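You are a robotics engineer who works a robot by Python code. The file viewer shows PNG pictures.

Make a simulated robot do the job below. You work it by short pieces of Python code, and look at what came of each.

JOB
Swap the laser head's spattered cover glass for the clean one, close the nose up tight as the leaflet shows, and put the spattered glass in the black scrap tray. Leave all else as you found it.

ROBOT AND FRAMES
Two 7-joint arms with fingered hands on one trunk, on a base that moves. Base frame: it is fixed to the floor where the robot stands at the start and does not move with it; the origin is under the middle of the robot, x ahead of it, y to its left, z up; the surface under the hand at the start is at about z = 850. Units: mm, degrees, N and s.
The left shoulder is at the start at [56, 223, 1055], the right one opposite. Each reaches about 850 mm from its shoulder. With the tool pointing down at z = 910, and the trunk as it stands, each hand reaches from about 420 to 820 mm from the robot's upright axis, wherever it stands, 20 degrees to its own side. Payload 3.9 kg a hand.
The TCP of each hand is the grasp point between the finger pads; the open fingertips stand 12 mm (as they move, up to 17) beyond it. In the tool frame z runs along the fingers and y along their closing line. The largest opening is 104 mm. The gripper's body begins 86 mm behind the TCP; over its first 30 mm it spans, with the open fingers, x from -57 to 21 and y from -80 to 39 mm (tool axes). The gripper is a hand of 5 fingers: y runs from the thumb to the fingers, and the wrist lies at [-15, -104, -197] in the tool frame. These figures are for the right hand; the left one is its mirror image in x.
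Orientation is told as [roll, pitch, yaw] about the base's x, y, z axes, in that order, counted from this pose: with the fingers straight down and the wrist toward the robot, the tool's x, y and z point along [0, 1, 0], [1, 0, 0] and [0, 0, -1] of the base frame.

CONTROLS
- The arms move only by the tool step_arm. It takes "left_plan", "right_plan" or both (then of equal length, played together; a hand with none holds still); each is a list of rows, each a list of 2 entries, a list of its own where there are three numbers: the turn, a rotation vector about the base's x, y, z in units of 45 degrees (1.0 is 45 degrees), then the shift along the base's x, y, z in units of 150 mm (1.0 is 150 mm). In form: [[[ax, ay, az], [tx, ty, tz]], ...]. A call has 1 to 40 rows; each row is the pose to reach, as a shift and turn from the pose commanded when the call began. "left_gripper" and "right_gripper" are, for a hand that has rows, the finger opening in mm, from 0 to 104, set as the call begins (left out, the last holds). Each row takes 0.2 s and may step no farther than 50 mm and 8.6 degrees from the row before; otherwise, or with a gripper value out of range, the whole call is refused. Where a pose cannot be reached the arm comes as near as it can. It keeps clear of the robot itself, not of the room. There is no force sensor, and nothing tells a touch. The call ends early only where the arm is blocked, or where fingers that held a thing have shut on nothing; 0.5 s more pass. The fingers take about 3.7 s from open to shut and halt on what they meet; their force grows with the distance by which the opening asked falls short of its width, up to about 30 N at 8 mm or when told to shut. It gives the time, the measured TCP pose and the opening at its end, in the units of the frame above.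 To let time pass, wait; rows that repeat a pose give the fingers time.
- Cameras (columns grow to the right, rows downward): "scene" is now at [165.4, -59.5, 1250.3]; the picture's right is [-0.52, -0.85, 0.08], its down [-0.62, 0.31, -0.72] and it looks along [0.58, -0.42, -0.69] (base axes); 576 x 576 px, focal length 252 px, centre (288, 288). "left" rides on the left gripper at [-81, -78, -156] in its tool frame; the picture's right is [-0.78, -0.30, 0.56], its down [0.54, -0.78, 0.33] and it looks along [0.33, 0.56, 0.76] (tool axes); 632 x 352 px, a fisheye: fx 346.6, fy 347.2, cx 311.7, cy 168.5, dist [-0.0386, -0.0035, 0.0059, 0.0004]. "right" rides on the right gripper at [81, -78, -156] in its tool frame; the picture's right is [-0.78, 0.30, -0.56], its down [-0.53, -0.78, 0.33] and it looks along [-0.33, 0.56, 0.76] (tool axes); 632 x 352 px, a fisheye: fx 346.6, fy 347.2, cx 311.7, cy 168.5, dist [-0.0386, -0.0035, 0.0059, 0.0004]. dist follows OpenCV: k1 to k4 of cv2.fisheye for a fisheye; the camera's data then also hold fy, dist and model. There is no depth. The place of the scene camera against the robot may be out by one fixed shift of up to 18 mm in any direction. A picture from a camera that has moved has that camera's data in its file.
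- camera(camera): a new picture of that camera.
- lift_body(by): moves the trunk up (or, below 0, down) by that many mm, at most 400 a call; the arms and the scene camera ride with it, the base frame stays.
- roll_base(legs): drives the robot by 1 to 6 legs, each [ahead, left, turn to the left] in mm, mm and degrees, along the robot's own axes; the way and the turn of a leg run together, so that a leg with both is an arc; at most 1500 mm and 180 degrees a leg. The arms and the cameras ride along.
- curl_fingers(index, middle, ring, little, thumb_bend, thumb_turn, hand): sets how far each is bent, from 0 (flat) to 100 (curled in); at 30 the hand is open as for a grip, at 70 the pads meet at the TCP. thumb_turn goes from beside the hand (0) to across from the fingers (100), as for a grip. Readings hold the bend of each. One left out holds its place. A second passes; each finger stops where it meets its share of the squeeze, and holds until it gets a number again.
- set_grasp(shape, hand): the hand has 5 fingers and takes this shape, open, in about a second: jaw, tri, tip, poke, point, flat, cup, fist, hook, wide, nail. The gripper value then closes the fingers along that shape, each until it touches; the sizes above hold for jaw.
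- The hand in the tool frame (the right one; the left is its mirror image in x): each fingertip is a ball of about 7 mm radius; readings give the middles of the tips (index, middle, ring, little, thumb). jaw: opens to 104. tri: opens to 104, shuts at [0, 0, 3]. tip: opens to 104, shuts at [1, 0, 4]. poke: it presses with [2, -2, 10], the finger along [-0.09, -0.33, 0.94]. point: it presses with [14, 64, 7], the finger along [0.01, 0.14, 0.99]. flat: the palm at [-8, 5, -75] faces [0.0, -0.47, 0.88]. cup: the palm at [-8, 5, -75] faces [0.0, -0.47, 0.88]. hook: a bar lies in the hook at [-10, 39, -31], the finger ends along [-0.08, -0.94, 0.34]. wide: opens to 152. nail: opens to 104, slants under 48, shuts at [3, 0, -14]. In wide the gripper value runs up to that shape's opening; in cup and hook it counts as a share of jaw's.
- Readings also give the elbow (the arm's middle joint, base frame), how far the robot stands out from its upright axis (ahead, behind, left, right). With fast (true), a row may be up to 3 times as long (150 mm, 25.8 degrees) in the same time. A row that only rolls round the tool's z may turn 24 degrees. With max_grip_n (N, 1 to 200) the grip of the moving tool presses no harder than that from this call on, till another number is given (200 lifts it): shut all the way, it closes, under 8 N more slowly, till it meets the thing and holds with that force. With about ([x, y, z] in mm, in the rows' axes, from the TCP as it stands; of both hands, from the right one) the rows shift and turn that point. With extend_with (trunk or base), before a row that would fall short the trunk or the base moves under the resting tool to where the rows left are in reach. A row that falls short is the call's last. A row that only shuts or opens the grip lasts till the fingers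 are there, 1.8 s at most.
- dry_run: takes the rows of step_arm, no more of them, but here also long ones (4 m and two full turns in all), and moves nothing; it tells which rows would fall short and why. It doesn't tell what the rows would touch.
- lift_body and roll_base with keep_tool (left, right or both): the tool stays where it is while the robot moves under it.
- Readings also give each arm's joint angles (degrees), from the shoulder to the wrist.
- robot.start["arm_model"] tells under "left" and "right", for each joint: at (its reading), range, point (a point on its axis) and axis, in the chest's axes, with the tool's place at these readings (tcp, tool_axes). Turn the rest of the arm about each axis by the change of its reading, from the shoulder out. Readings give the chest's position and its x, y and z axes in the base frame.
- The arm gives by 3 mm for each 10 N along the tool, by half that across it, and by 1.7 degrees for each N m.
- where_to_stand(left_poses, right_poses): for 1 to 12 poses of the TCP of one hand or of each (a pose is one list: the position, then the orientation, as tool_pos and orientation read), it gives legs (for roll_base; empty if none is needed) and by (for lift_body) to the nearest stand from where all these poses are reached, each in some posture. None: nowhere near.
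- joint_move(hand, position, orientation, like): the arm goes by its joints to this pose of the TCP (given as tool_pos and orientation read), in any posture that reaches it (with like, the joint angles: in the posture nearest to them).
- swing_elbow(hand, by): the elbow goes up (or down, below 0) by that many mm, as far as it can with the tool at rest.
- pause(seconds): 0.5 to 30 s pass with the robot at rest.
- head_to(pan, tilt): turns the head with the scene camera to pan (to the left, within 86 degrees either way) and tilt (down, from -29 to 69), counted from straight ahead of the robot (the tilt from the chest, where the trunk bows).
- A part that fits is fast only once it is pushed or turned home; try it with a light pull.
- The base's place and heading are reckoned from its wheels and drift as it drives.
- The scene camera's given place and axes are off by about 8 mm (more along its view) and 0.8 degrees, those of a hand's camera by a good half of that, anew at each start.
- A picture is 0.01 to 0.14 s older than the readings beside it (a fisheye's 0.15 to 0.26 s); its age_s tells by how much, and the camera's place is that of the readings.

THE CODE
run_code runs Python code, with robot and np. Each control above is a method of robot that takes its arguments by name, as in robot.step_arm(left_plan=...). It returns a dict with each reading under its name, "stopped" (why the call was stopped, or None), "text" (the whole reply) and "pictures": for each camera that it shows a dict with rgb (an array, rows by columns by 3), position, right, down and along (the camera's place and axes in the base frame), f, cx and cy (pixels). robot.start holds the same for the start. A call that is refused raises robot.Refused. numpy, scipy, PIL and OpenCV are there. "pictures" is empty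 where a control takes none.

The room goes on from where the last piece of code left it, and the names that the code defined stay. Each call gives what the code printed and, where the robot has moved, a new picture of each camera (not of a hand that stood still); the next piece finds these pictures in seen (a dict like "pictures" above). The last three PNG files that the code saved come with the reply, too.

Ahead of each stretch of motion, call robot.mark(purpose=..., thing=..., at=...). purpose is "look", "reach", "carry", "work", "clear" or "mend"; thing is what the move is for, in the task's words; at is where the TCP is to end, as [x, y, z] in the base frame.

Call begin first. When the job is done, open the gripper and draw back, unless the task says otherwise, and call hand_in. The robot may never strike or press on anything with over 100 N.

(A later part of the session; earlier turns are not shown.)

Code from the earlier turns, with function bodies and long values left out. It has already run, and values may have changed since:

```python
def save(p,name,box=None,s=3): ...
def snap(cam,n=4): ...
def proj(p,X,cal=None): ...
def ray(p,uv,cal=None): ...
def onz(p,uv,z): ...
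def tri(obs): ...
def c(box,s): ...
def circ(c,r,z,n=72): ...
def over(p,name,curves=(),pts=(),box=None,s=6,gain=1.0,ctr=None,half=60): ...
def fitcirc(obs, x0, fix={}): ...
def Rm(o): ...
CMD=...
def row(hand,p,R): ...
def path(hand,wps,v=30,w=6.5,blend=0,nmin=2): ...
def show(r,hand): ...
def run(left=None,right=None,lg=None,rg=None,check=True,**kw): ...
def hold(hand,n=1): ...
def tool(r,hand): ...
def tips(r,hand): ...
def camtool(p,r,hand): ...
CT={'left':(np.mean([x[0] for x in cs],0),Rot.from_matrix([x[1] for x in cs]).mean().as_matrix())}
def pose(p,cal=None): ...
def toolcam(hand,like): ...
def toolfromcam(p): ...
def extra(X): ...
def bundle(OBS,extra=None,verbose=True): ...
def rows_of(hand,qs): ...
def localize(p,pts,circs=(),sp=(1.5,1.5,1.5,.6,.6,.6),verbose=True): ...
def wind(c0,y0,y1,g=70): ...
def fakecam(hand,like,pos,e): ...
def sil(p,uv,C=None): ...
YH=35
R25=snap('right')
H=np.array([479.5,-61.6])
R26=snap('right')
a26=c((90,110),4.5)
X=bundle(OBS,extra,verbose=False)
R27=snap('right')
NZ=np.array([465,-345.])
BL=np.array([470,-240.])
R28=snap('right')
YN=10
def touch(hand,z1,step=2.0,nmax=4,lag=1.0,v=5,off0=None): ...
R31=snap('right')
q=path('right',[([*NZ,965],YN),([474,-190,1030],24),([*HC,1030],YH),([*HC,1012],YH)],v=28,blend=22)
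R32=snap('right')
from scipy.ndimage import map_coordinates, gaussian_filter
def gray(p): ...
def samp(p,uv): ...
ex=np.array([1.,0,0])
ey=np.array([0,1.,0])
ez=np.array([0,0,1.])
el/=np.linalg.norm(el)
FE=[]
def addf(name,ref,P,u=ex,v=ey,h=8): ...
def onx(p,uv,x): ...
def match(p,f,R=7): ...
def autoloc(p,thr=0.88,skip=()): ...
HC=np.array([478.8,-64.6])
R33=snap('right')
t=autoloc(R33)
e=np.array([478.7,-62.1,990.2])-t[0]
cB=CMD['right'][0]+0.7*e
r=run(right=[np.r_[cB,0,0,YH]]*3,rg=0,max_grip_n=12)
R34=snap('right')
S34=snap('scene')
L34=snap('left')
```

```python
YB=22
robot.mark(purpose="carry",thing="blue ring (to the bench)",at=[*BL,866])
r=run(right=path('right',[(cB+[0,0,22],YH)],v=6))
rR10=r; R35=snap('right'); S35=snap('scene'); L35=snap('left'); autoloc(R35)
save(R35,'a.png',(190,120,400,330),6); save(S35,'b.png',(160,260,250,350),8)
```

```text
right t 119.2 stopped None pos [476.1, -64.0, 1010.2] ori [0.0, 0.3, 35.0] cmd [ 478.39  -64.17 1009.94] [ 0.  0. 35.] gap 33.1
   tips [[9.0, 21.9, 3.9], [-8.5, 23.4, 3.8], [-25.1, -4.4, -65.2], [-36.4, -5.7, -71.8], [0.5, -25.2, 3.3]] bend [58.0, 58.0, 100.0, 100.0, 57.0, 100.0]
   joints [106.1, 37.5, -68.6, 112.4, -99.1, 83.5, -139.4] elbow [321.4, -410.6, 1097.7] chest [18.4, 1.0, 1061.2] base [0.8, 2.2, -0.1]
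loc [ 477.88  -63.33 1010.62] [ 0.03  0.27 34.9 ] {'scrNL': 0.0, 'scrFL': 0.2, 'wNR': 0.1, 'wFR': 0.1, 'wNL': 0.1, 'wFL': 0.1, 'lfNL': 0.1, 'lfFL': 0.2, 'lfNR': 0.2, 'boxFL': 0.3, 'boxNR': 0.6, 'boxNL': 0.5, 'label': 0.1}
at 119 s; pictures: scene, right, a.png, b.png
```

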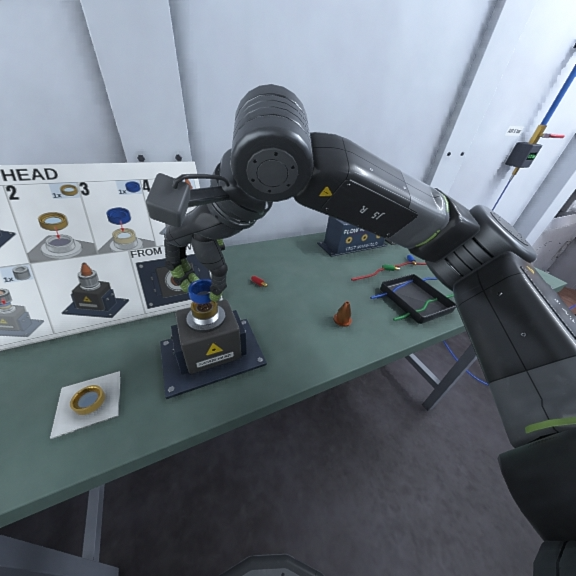

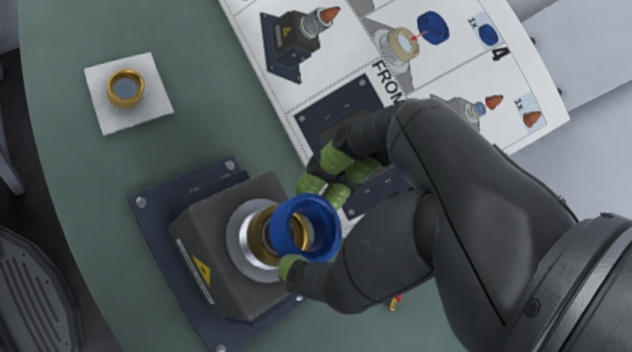

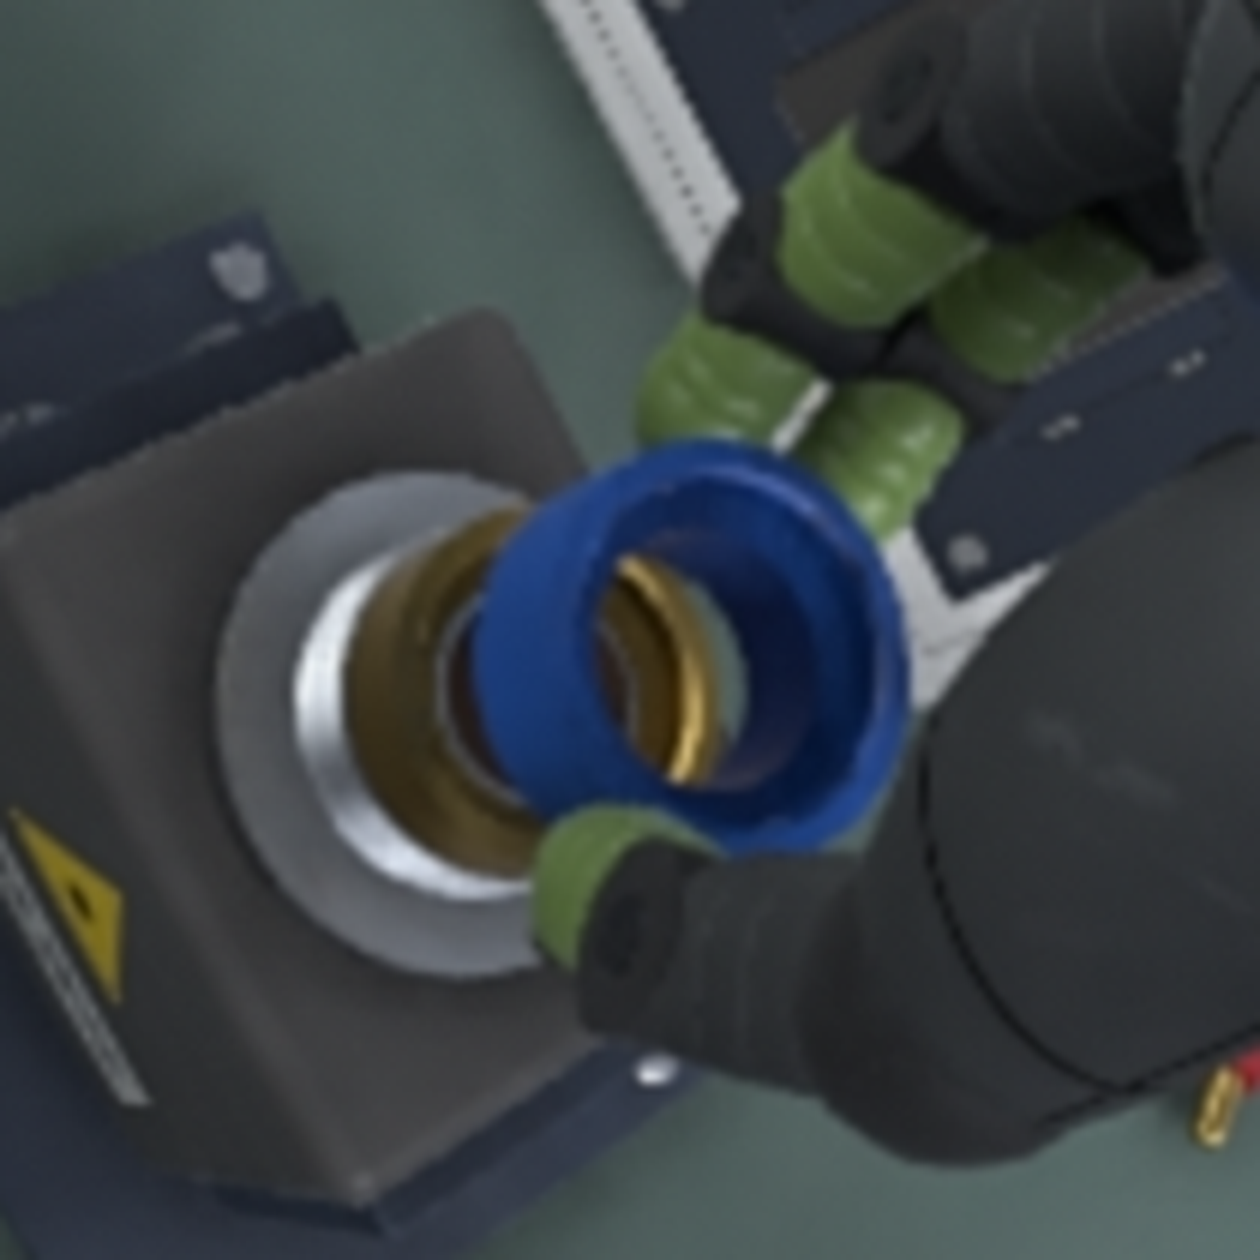

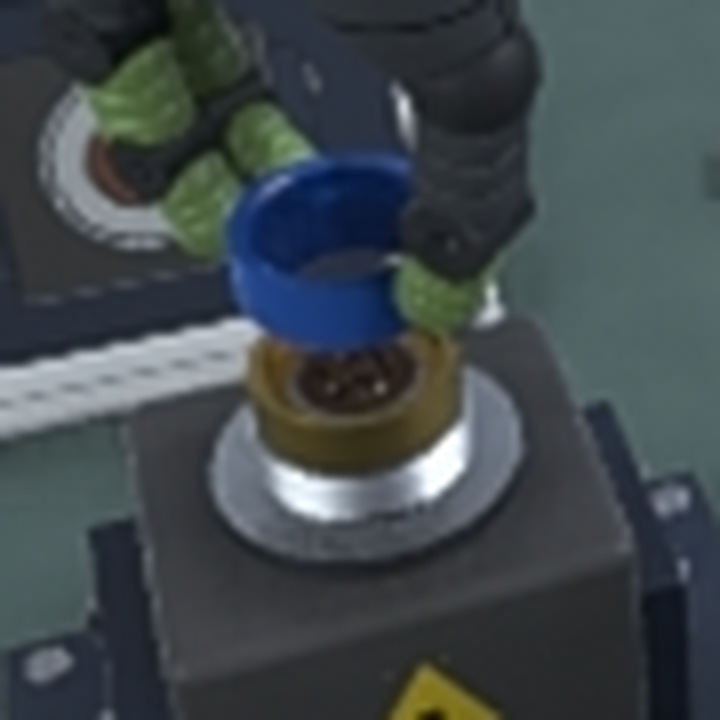

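```python
q=path('right',[([473,-170,1012],28),([*BL,950],YB),([*BL,868.5],YB)],v=26,blend=28)
q+=[np.r_[BL,866,0,0,YB],np.r_[BL,864.3,0,0,YB]]
r=run(right=q)
rR11=r; R36=snap('right'); S36=snap('scene'); print(toolfromcam(R36))
save(R36,'a.png',(190,120,400,330),6); over(S36,'b.png',ctr=[*BL,870],half=40,s=10)
```

```text
right t 122.5 stopped None pos [467.6, -241.1, 866.0] ori [0.2, 0.0, 22.1] cmd [ 470.  -240.   864.3] [ 0.  0. 22.] gap 33.1
   tips [[9.0, 21.9, 3.9], [-8.5, 23.4, 3.8], [-25.1, -4.4, -65.2], [-36.4, -5.7, -71.8], [0.5, -25.2, 3.3]] bend [58.0, 58.0, 100.0, 100.0, 57.0, 100.0]
   joints [85.3, 70.3, -72.1, 125.0, -111.5, 65.4, -144.8] elbow [181.9, -525.0, 1031.7] chest [18.4, -0.7, 1060.5] base [0.8, 2.2, -0.1]
(array([ 469.27, -240.65,  866.95]), array([ 0.11,  0.09, 22.07]))
b.png box (258, 284, 338, 364) s 10
at 123 s; pictures: scene, right, a.png, b.png
```

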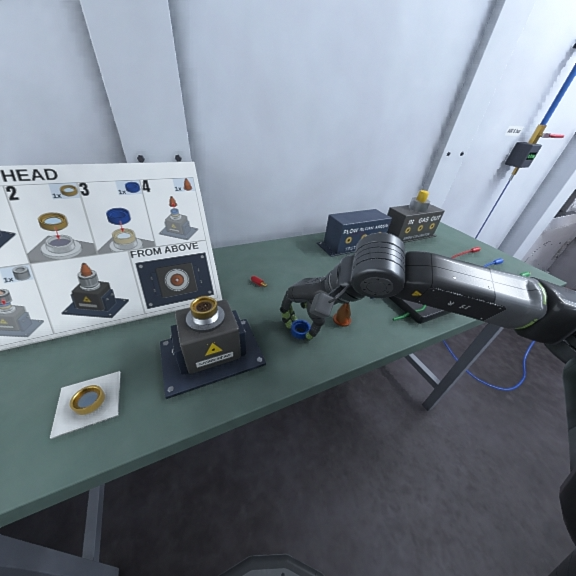

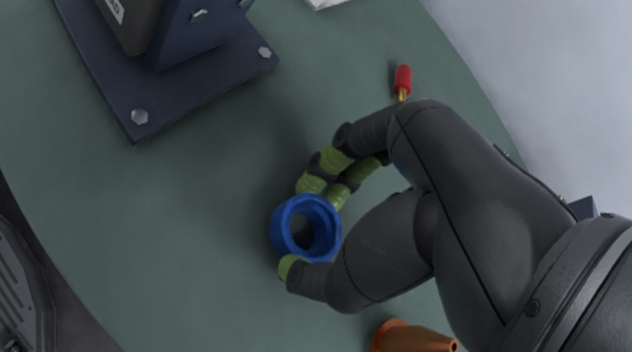

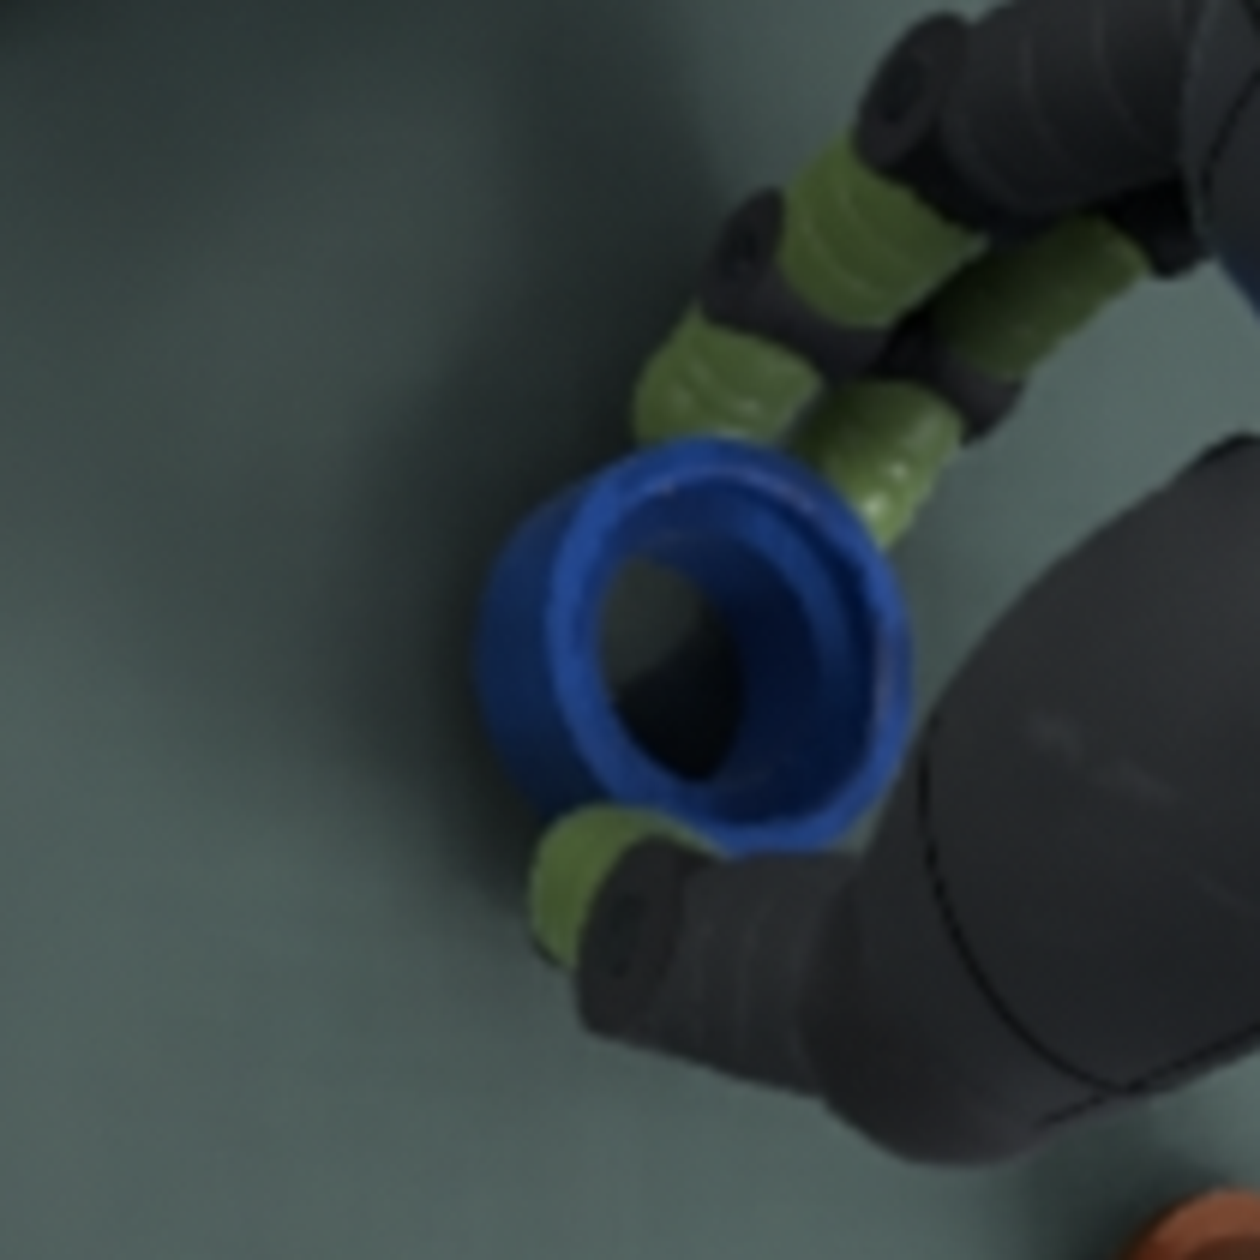

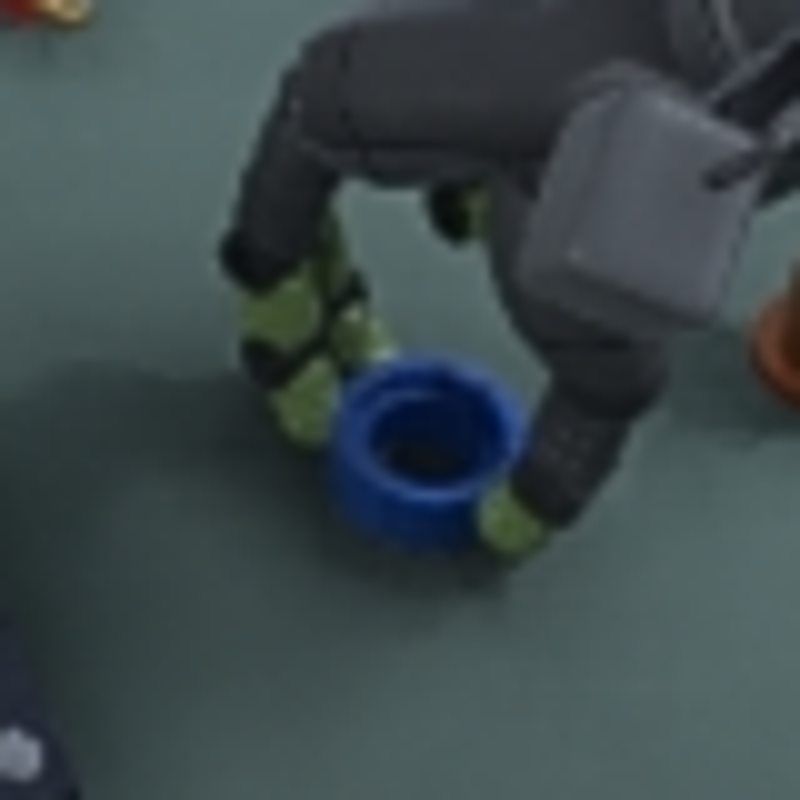

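```python
robot.mark(purpose="clear",thing="blue ring",at=[*BL,940])
r=run(right=[np.r_[BL,864.5,0,0,YB]]*2,rg=58)
rR12=r; R37=snap('right')
robot.mark(purpose="reach",thing="spattered cover glass",at=[*H,977])
q=path('right',[([*BL,965],YB),([473,-170,1015],28),([*HC,1015],YH),([*HC,998],YH)],v=26,blend=20)
r=run(right=q)
rR13=r; R38=snap('right'); S38=snap('scene'); L38=snap('left'); autoloc(R38)
save(R37,'a.png',(190,120,400,330),6)
over(R38,'b.png',[circ(H,30,954),circ(H,20,978.3),circ(H,20,966.3)],box=(190,120,400,330),s=6)
```

```text
right t 125.0 stopped None pos [468.5, -240.2, 865.0] ori [0.2, 0.1, 22.1] cmd [ 470.  -240.   864.5] [ 0.  0. 22.] gap 58.1
   tips [[9.4, 35.8, 4.5], [-7.8, 35.4, 4.0], [-25.1, -5.8, -54.4], [-35.8, -7.7, -62.2], [0.0, -37.6, 3.1]] bend [48.0, 48.0, 95.0, 96.0, 48.0, 100.0]
   joints [85.2, 70.1, -72.2, 124.9, -111.7, 65.4, -144.7] elbow [183.6, -525.3, 1027.8] chest [18.8, -0.9, 1060.4] base [0.8, 2.2, -0.1]
right t 128.7 stopped None pos [478.5, -64.3, 997.6] ori [0.2, 0.0, 34.8] cmd [478.8 -64.6 998. ] [ 0.  0. 35.] gap 58.1
   tips [[9.4, 35.8, 4.5], [-7.8, 35.4, 4.0], [-25.1, -5.8, -54.4], [-35.8, -7.7, -62.2], [0.0, -37.6, 3.1]] bend [48.0, 48.0, 95.0, 96.0, 48.0, 100.0]
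   joints [105.0, 38.1, -69.6, 113.5, -100.6, 81.9, -138.7] elbow [323.1, -412.7, 1088.5] chest [19.5, 2.1, 1061.7] base [0.8, 2.2, -0.1]
loc [478.17 -62.16 998.87] [ 0.16  0.03 34.68] {'scrNL': 0.1, 'scrFL': 0.3, 'wNR': 0.3, 'wFR': 0.2, 'wNL': 0.1, 'wFL': 0.2, 'lfNL': 0.1, 'lfFL': 0.0, 'lfNR': 0.5, 'boxFL': 0.4, 'boxNR': 0.3, 'boxNL': 0.2, 'label': 0.3}
b.png box (190, 120, 400, 330) s 6
at 129 s; pictures: scene, right, a.png, b.png
```

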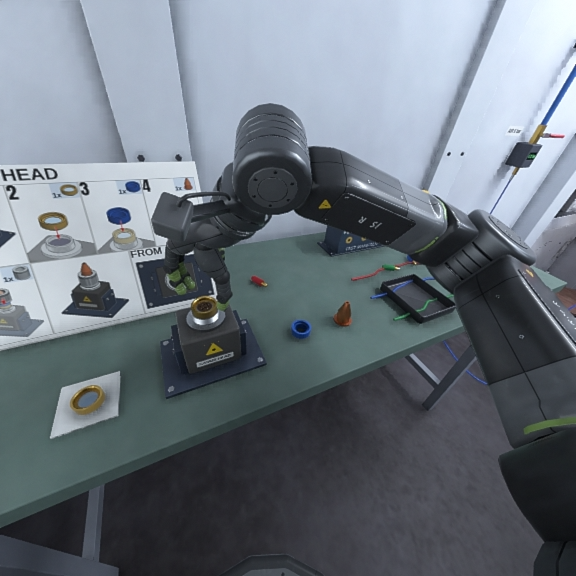

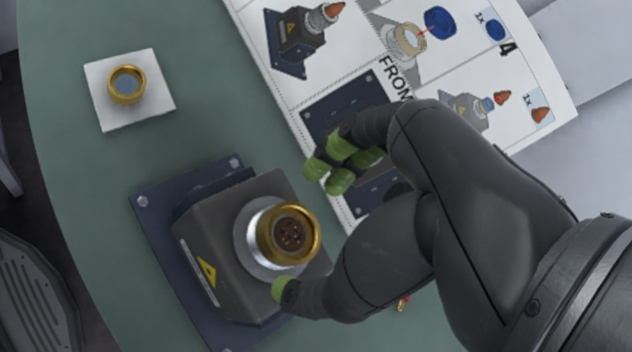

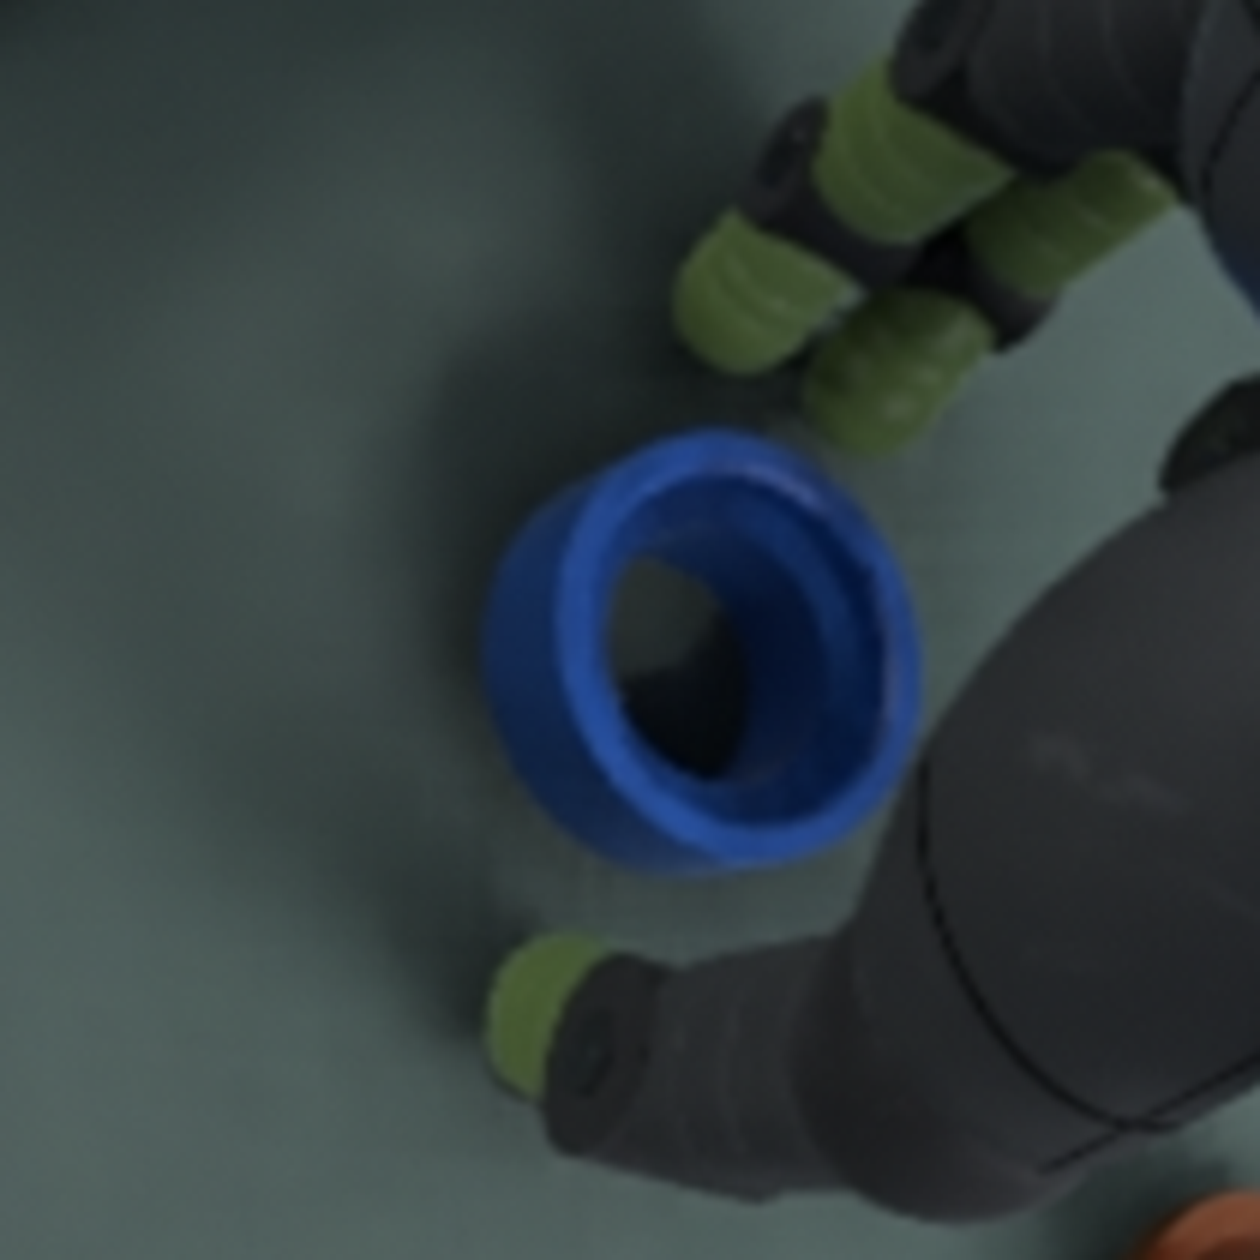

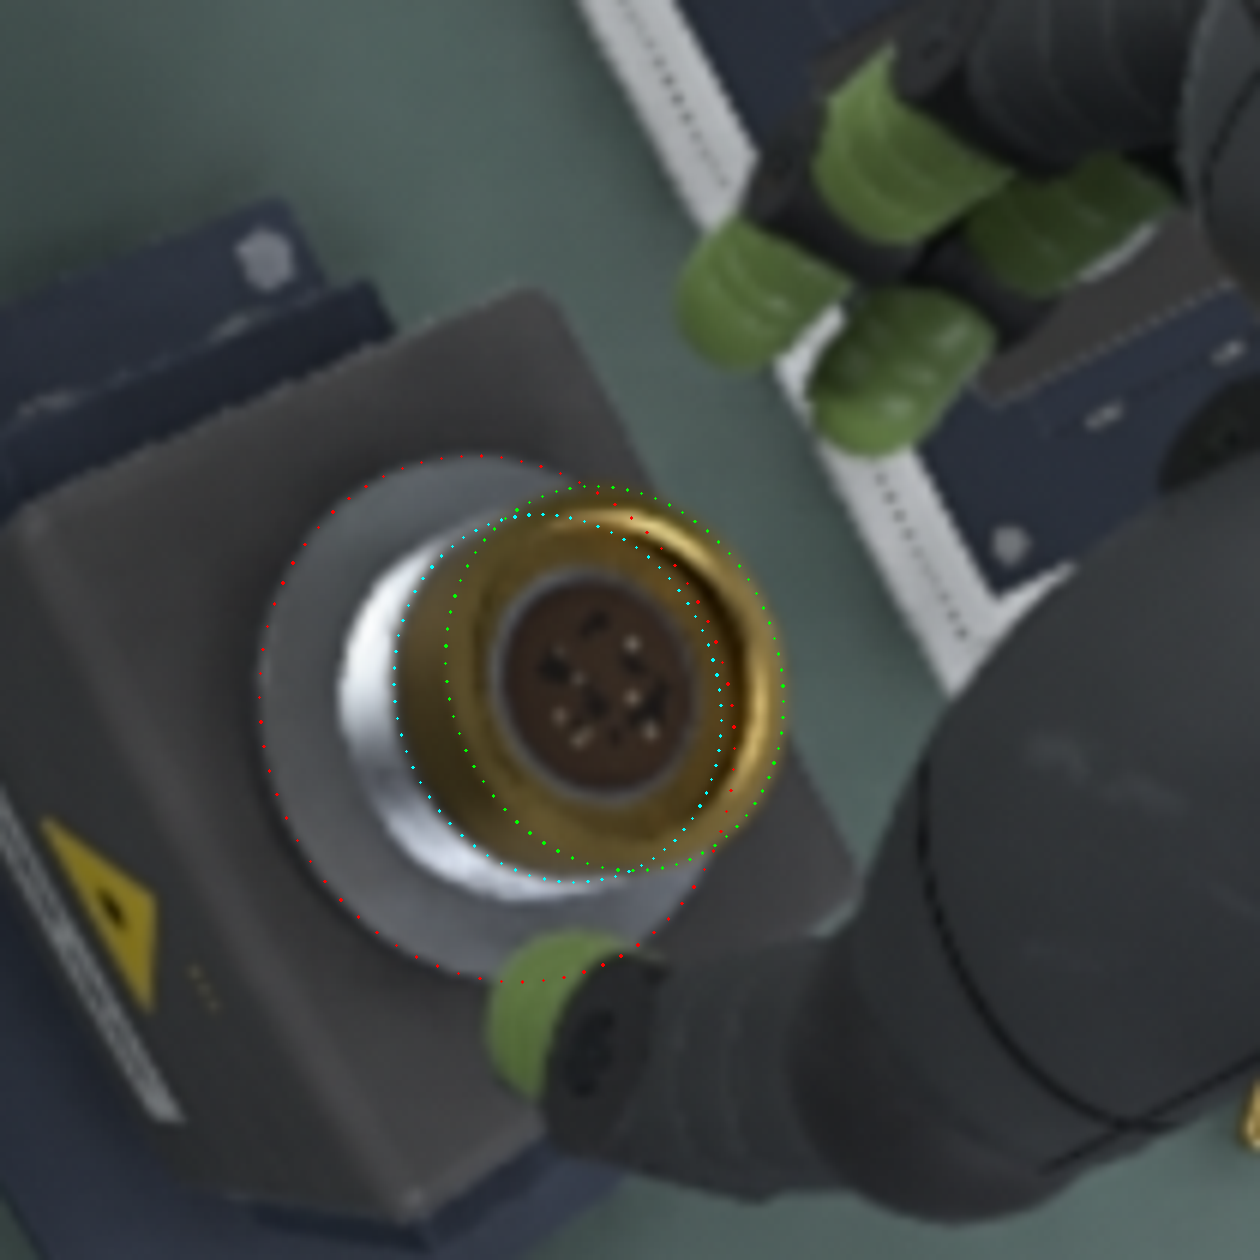

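```python
r=run(right=path('right',[([478.9,-64.4,975.2],YH)],v=10),rg=54)
R39=snap('right'); t=autoloc(R39)
e=np.array([479.0,-62.2,977.0])-t[0]; print(e)
assert np.abs(e).max()<2
cG=CMD['right'][0]+0.6*e
r=run(right=[np.r_[cG,0,0,YH]]*3,rg=0,max_grip_n=12)
rR14=r; R40=snap('right'); S40=snap('scene'); L40=snap('left'); autoloc(R40)
save(R40,'a.png',(190,120,400,330),6)
sc=c((130,210),4.5)
save(S38,'b.png',(360,255,480,335),10)
```

```text
right t 130.1 stopped None pos [478.0, -64.0, 976.5] ori [0.2, 0.0, 34.8] cmd [478.9 -64.4 975.2] [ 0.  0. 35.] gap 53.5
   tips [[8.7, 33.6, 3.6], [-7.9, 33.8, 3.9], [-25.1, -5.8, -54.4], [-37.5, -8.4, -61.5], [-0.1, -34.8, 3.2]] bend [49.0, 49.0, 95.0, 96.0, 50.0, 100.0]
   joints [102.6, 39.0, -70.8, 115.2, -103.1, 80.2, -138.0] elbow [322.0, -413.3, 1079.4] chest [19.5, 2.0, 1061.7] base [0.8, 2.2, -0.1]
loc [479.43 -63.25 978.58] [ 0.23 -0.04 34.75] {'scrNL': 0.2, 'scrFL': 0.1, 'wNR': 0.1, 'wFR': 0.2, 'wNL': 0.1, 'wFL': 0.1, 'lfNL': 0.1, 'lfFL': 0.1, 'boxFL': 0.1, 'boxNR': 0.4, 'boxNL': 0.2, 'label': 0.2}
[-0.43  1.05 -1.58]
right t 131.1 stopped None pos [476.7, -64.7, 975.5] ori [0.2, 0.0, 34.8] cmd [478.64 -63.77 974.25] [ 0.  0. 35.] gap 37.4
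   tips [[9.3, 26.4, 3.5], [-8.2, 28.5, 3.5], [-25.1, -5.8, -54.4], [-37.5, -8.4, -61.5], [-0.1, -24.1, 2.8]] bend [54.0, 54.0, 95.0, 96.0, 57.0, 100.0]
   joints [102.5, 39.0, -70.9, 115.6, -103.3, 80.2, -137.7] elbow [322.2, -411.6, 1075.8] chest [19.7, 2.2, 1061.7] base [0.8, 2.2, -0.1]
loc [478.63 -62.72 975.84] [ 0.2  -0.03 34.71] {'scrNL': 0.2, 'scrFL': 0.2, 'wNR': 0.3, 'wFR': 0.4, 'wNL': 0.3, 'wFL': 0.0, 'lfNL': 0.0, 'lfFL': 0.1, 'boxFL': 0.4, 'boxNR': 0.3, 'boxNL': 0.3, 'label': 0.3}
at 131 s; pictures: scene, right, a.png, b.png
```

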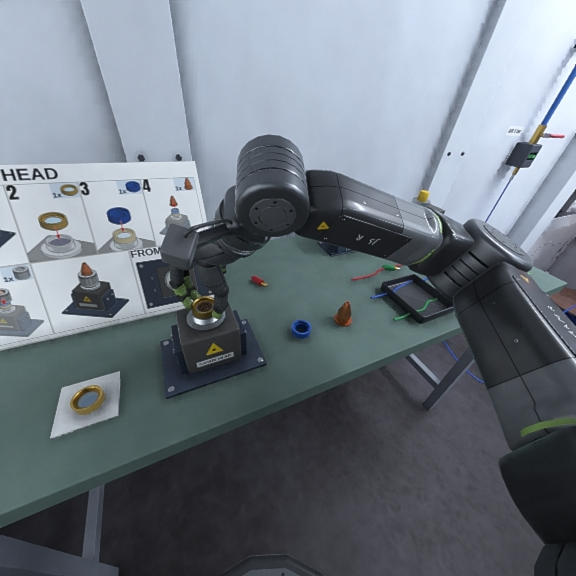

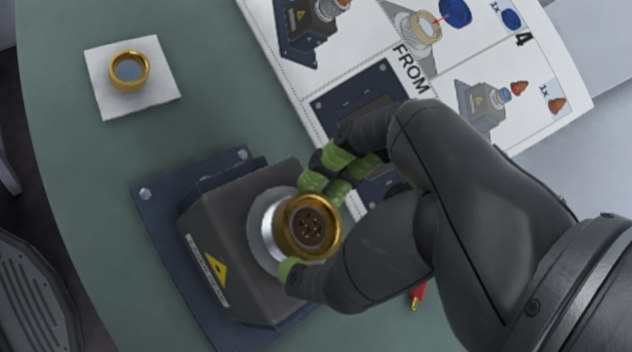

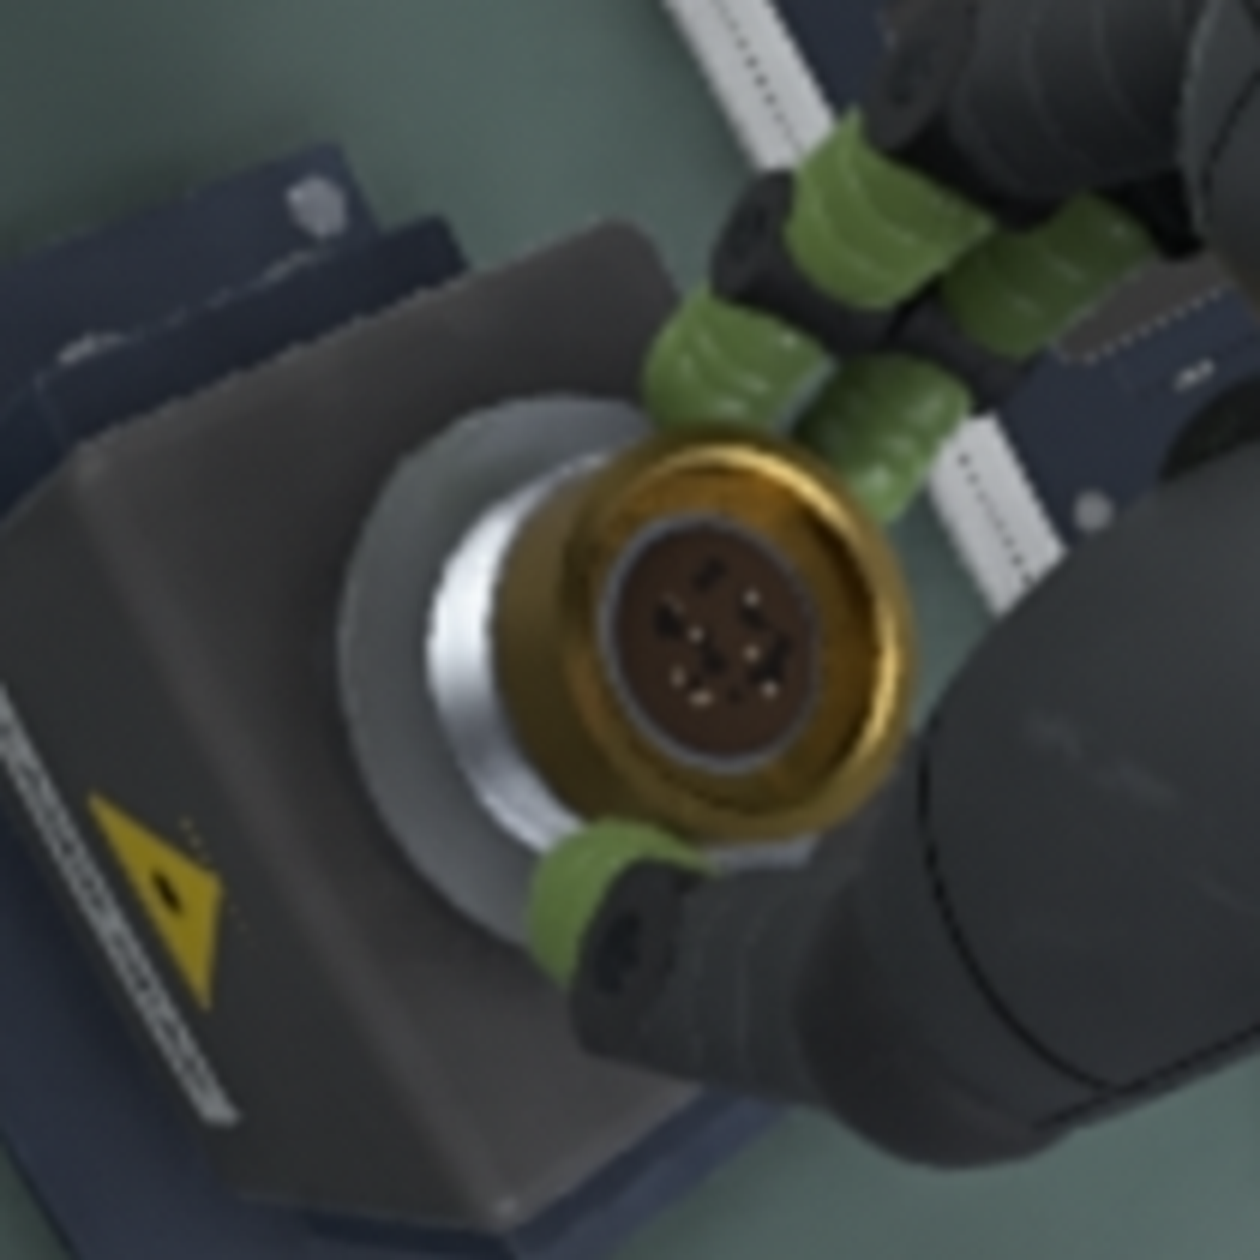

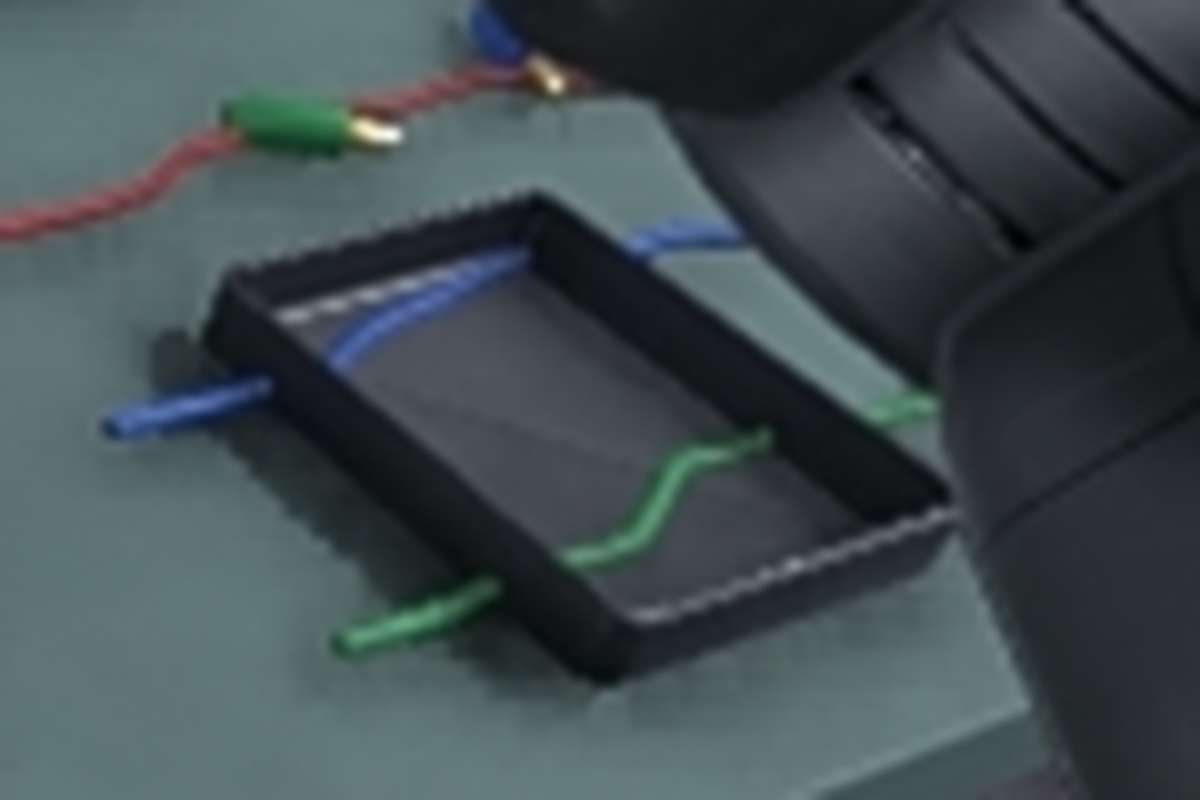

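```python
autoloc(S38,thr=0.8)
tb=c((360,255),10)
cs_=[onz(S38,tb(*u),875) for u in [(230,272),(537,190),(960,505),(630,620)]]; print(cs_,np.mean(cs_,0))
print([onz(S38,tb(*u),857)[:2] for u in [(335,360),(400,310),(525,262),(565,562),(640,530),(690,460),(770,440)]])
R41=snap('right'); autoloc(R41)
TRY=np.array([470,-565.])
robot.mark(purpose="carry",thing="spattered cover glass (to the scrap tray)",at=[*TRY,868])
r=run(right=path('right',[(cG+[0.3,0.2,22],YH)],v=6))
rR15=r; R42=snap('right'); S42=snap('scene'); L42=snap('left'); autoloc(R42)
save(R41,'a.png',(190,120,400,330),6);save(R42,'b.png',(190,120,400,330),6)
```

```text
Traceback (most recent call last):
  File "code55", line 2, in <module>
    autoloc(S38,thr=0.8)
    ~~~~~~~^^^^^^^^^^^^^
  File "code49", line 39, in autoloc
    t=toolfromcam(p); print('loc',t[0],t[1],{f[0]:round(float(q),1) for (f,x),q in zip(m,e)}); return t
  File "code17", line 14, in toolfromcam
    o,Rr=CT[p['cam']]; R=Rc@Rr.T
         ~~^^^^^^^^^^
KeyError: 'scene'
at 131 s; pictures: none, as the robot has not moved
```

```python
CT['scene']=(np.zeros(3),np.eye(3))
autoloc(S38,thr=0.8)
tb=c((360,255),10)
cs_=[onz(S38,tb(*u),875) for u in [(230,272),(537,190),(960,505),(630,620)]]; print(cs_,np.mean(cs_,0))
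print([onz(S38,tb(*u),857)[:2] for u in [(335,360),(400,310),(525,262),(565,562),(640,530),(690,460),(770,440)]])
R41=snap('right'); autoloc(R41)
TRY=np.array([470,-565.])
robot.mark(purpose="carry",thing="spattered cover glass (to the scrap tray)",at=[*TRY,868])
r=run(right=hold('right',1)+path('right',[(cG+[0.3,0.2,22],YH)],v=6))
rR15=r; R42=snap('right'); S42=snap('scene'); L42=snap('left'); autoloc(R42)
save(R41,'a.png',(190,120,400,330),6);save(R42,'b.png',(190,120,400,330),6)
```

```text
loc [ 182.03  -47.75 1258.89] [  6.36  51.48 160.45] {'scrNL': 0.3, 'scrFL': 0.2, 'wNR': 0.3, 'wFR': 0.3, 'wNL': 0.4, 'wFL': 0.2, 'scrNR': 0.6, 'lfNL': 0.4, 'lfFL': 0.3, 'lfNR': 0.1, 'boxNR': 0.5, 'boxNL': 0.6, 'label': 0.3}
[array([ 529.16, -513.73,  875.  ]), array([ 530.04, -626.96,  875.  ]), array([ 393.1 , -622.74,  875.  ]), array([ 393.68, -510.19,  875.  ])] [ 461.49 -568.4   875.  ]
[array([ 505.83, -536.47]), array([ 516.62, -570.38]), array([ 521.45, -622.77]), array([ 425.05, -533.74]), array([ 426.83, -561.53]), array([ 441.72, -596.58]), array([ 439.96, -624.34])]
loc [478.62 -62.71 975.86] [ 0.19 -0.03 34.71] {'scrNL': 0.2, 'scrFL': 0.2, 'wNR': 0.3, 'wFR': 0.4, 'wNL': 0.3, 'wFL': 0.0, 'lfNL': 0.0, 'lfFL': 0.1, 'boxFL': 0.4, 'boxNR': 0.3, 'boxNL': 0.3, 'label': 0.2}
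right t 132.9 stopped None pos [476.3, -64.4, 996.5] ori [0.2, -0.1, 34.8] cmd [478.94 -63.57 996.25] [ 0.  0. 35.] gap 32.7
   tips [[9.0, 26.2, 3.8], [-9.0, 26.8, 3.9], [-25.4, -5.3, -64.8], [-37.1, -6.9, -70.3], [0.2, -22.0, 2.4]] bend [55.0, 55.0, 100.0, 100.0, 59.0, 100.0]
   joints [104.7, 38.2, -69.5, 113.7, -100.8, 81.9, -138.7] elbow [322.7, -408.0, 1090.7] chest [19.5, 2.1, 1061.7] base [0.8, 2.2, -0.1]
loc [478.68 -63.39 996.61] [ 0.24 -0.02 34.72] {'scrNL': 0.1, 'scrFL': 0.1, 'wNR': 0.2, 'wFR': 0.1, 'wNL': 0.2, 'wFL': 0.0, 'lfNL': 0.1, 'lfFL': 0.1, 'boxFL': 0.4, 'boxNR': 0.4, 'boxNL': 0.1, 'label': 0.2}
at 133 s; pictures: scene, right, a.png, b.png
```

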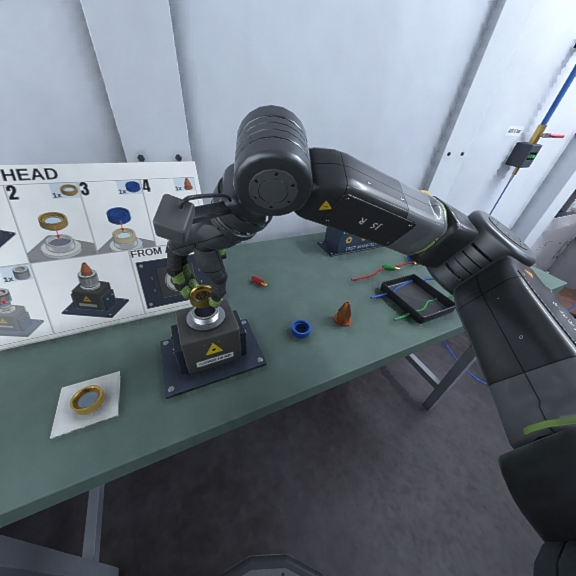

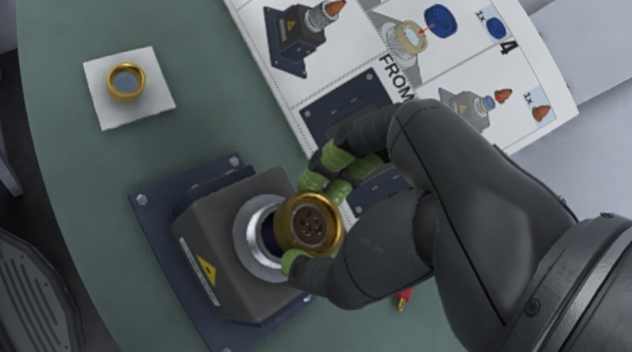

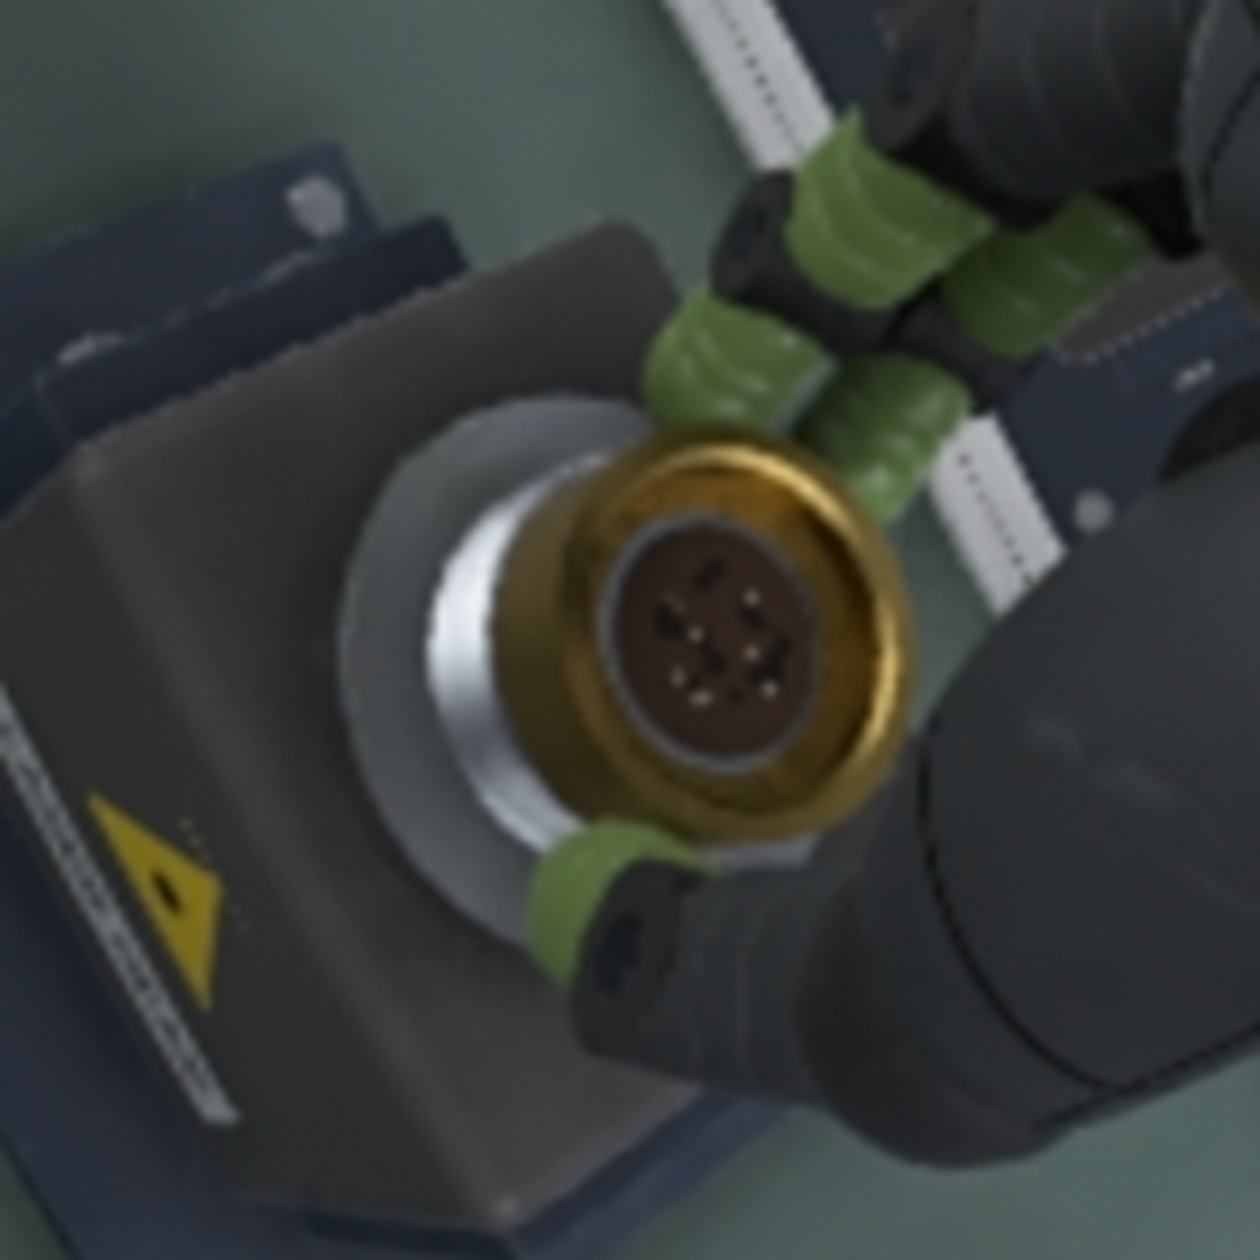

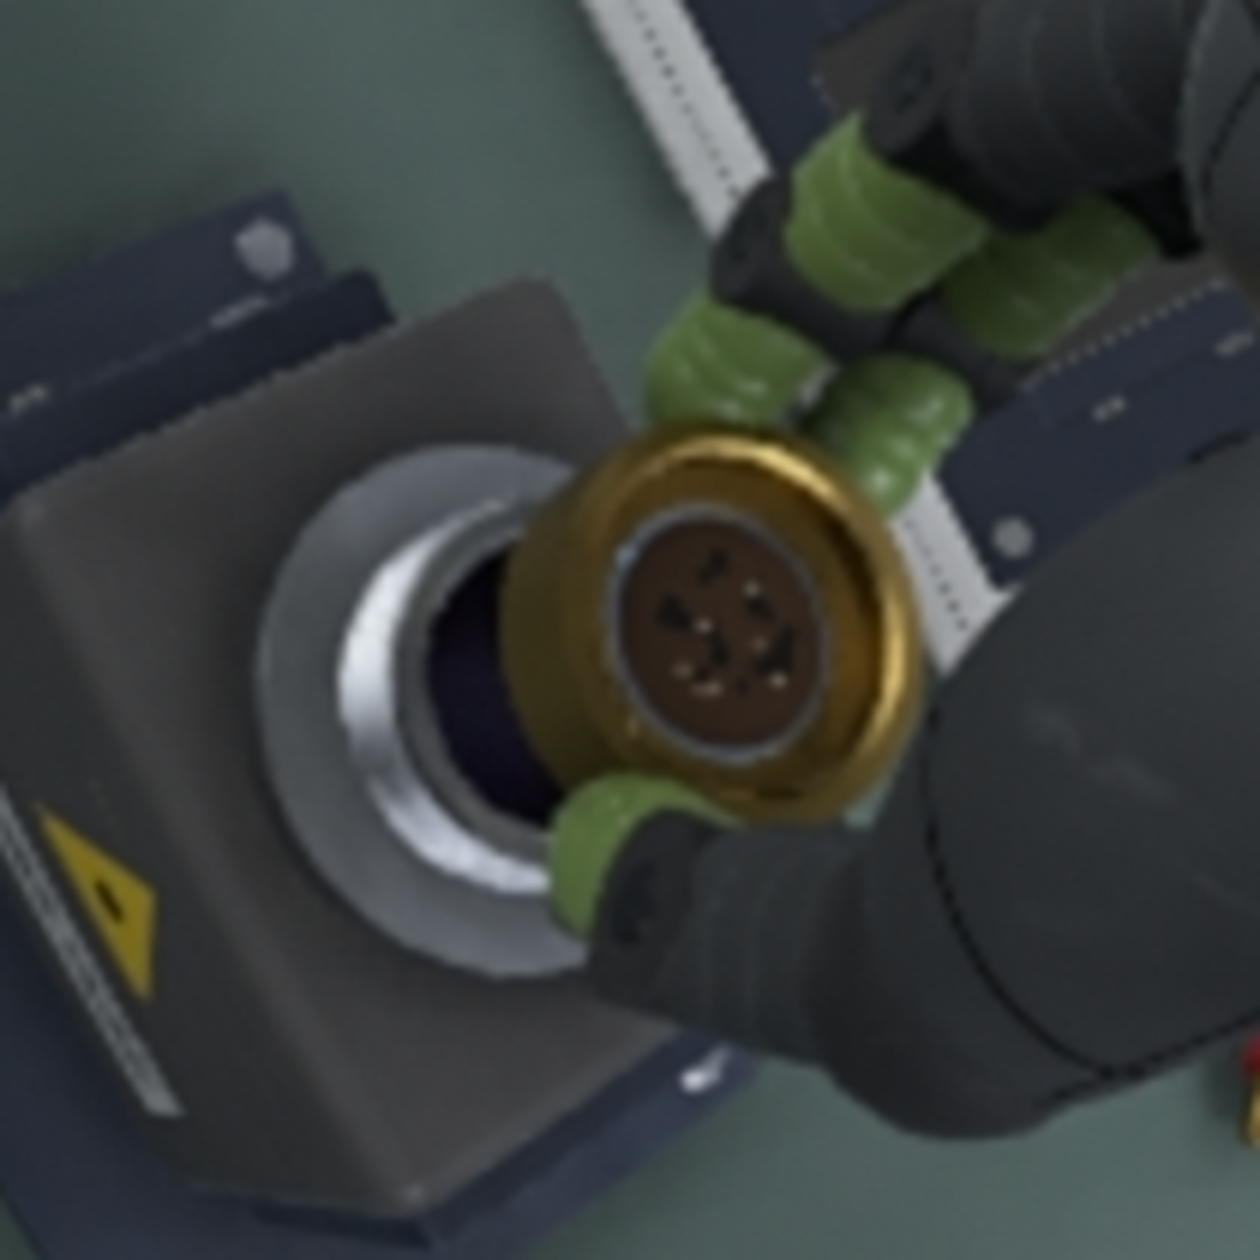

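```python
YT=-35; TRY=np.array([472,-567.])
q=path('right',[([476,-200,1005],18),([*TRY,955],YT),([*TRY,892],YT)],v=34,blend=30)
r=run(right=q)
rR16=r; R43=snap('right'); S43=snap('scene'); L43=snap('left')
over(R43,'a.png',[circ(TRY,20,856),np.array([cs_[i]+(cs_[(i+1)%4]-cs_[i])*u for i in range(4) for u in np.linspace(0,1,20)])],s=2.5)
save(S43,'b.png',(160,260,250,350),10)
```

```text
right t 137.9 stopped None pos [470.1, -567.2, 893.4] ori [0.0, 0.0, -35.0] cmd [ 472. -567.  892.] [  0.   0. -35.] gap 32.8
   tips [[9.0, 26.2, 3.8], [-9.0, 26.8, 3.9], [-24.6, -4.3, -64.8], [-36.7, -6.3, -70.5], [0.2, -22.0, 2.4]] bend [55.0, 55.0, 100.0, 100.0, 59.0, 100.0]
   joints [86.2, 90.1, -70.7, 100.0, -115.8, 70.2, -131.8] elbow [73.8, -551.2, 1061.8] chest [17.6, -1.4, 1061.6] base [0.8, 2.2, -0.1]
a.png box (0, 0, 632, 352) s 2.5
at 138 s; pictures: scene, right, a.png, b.png
```

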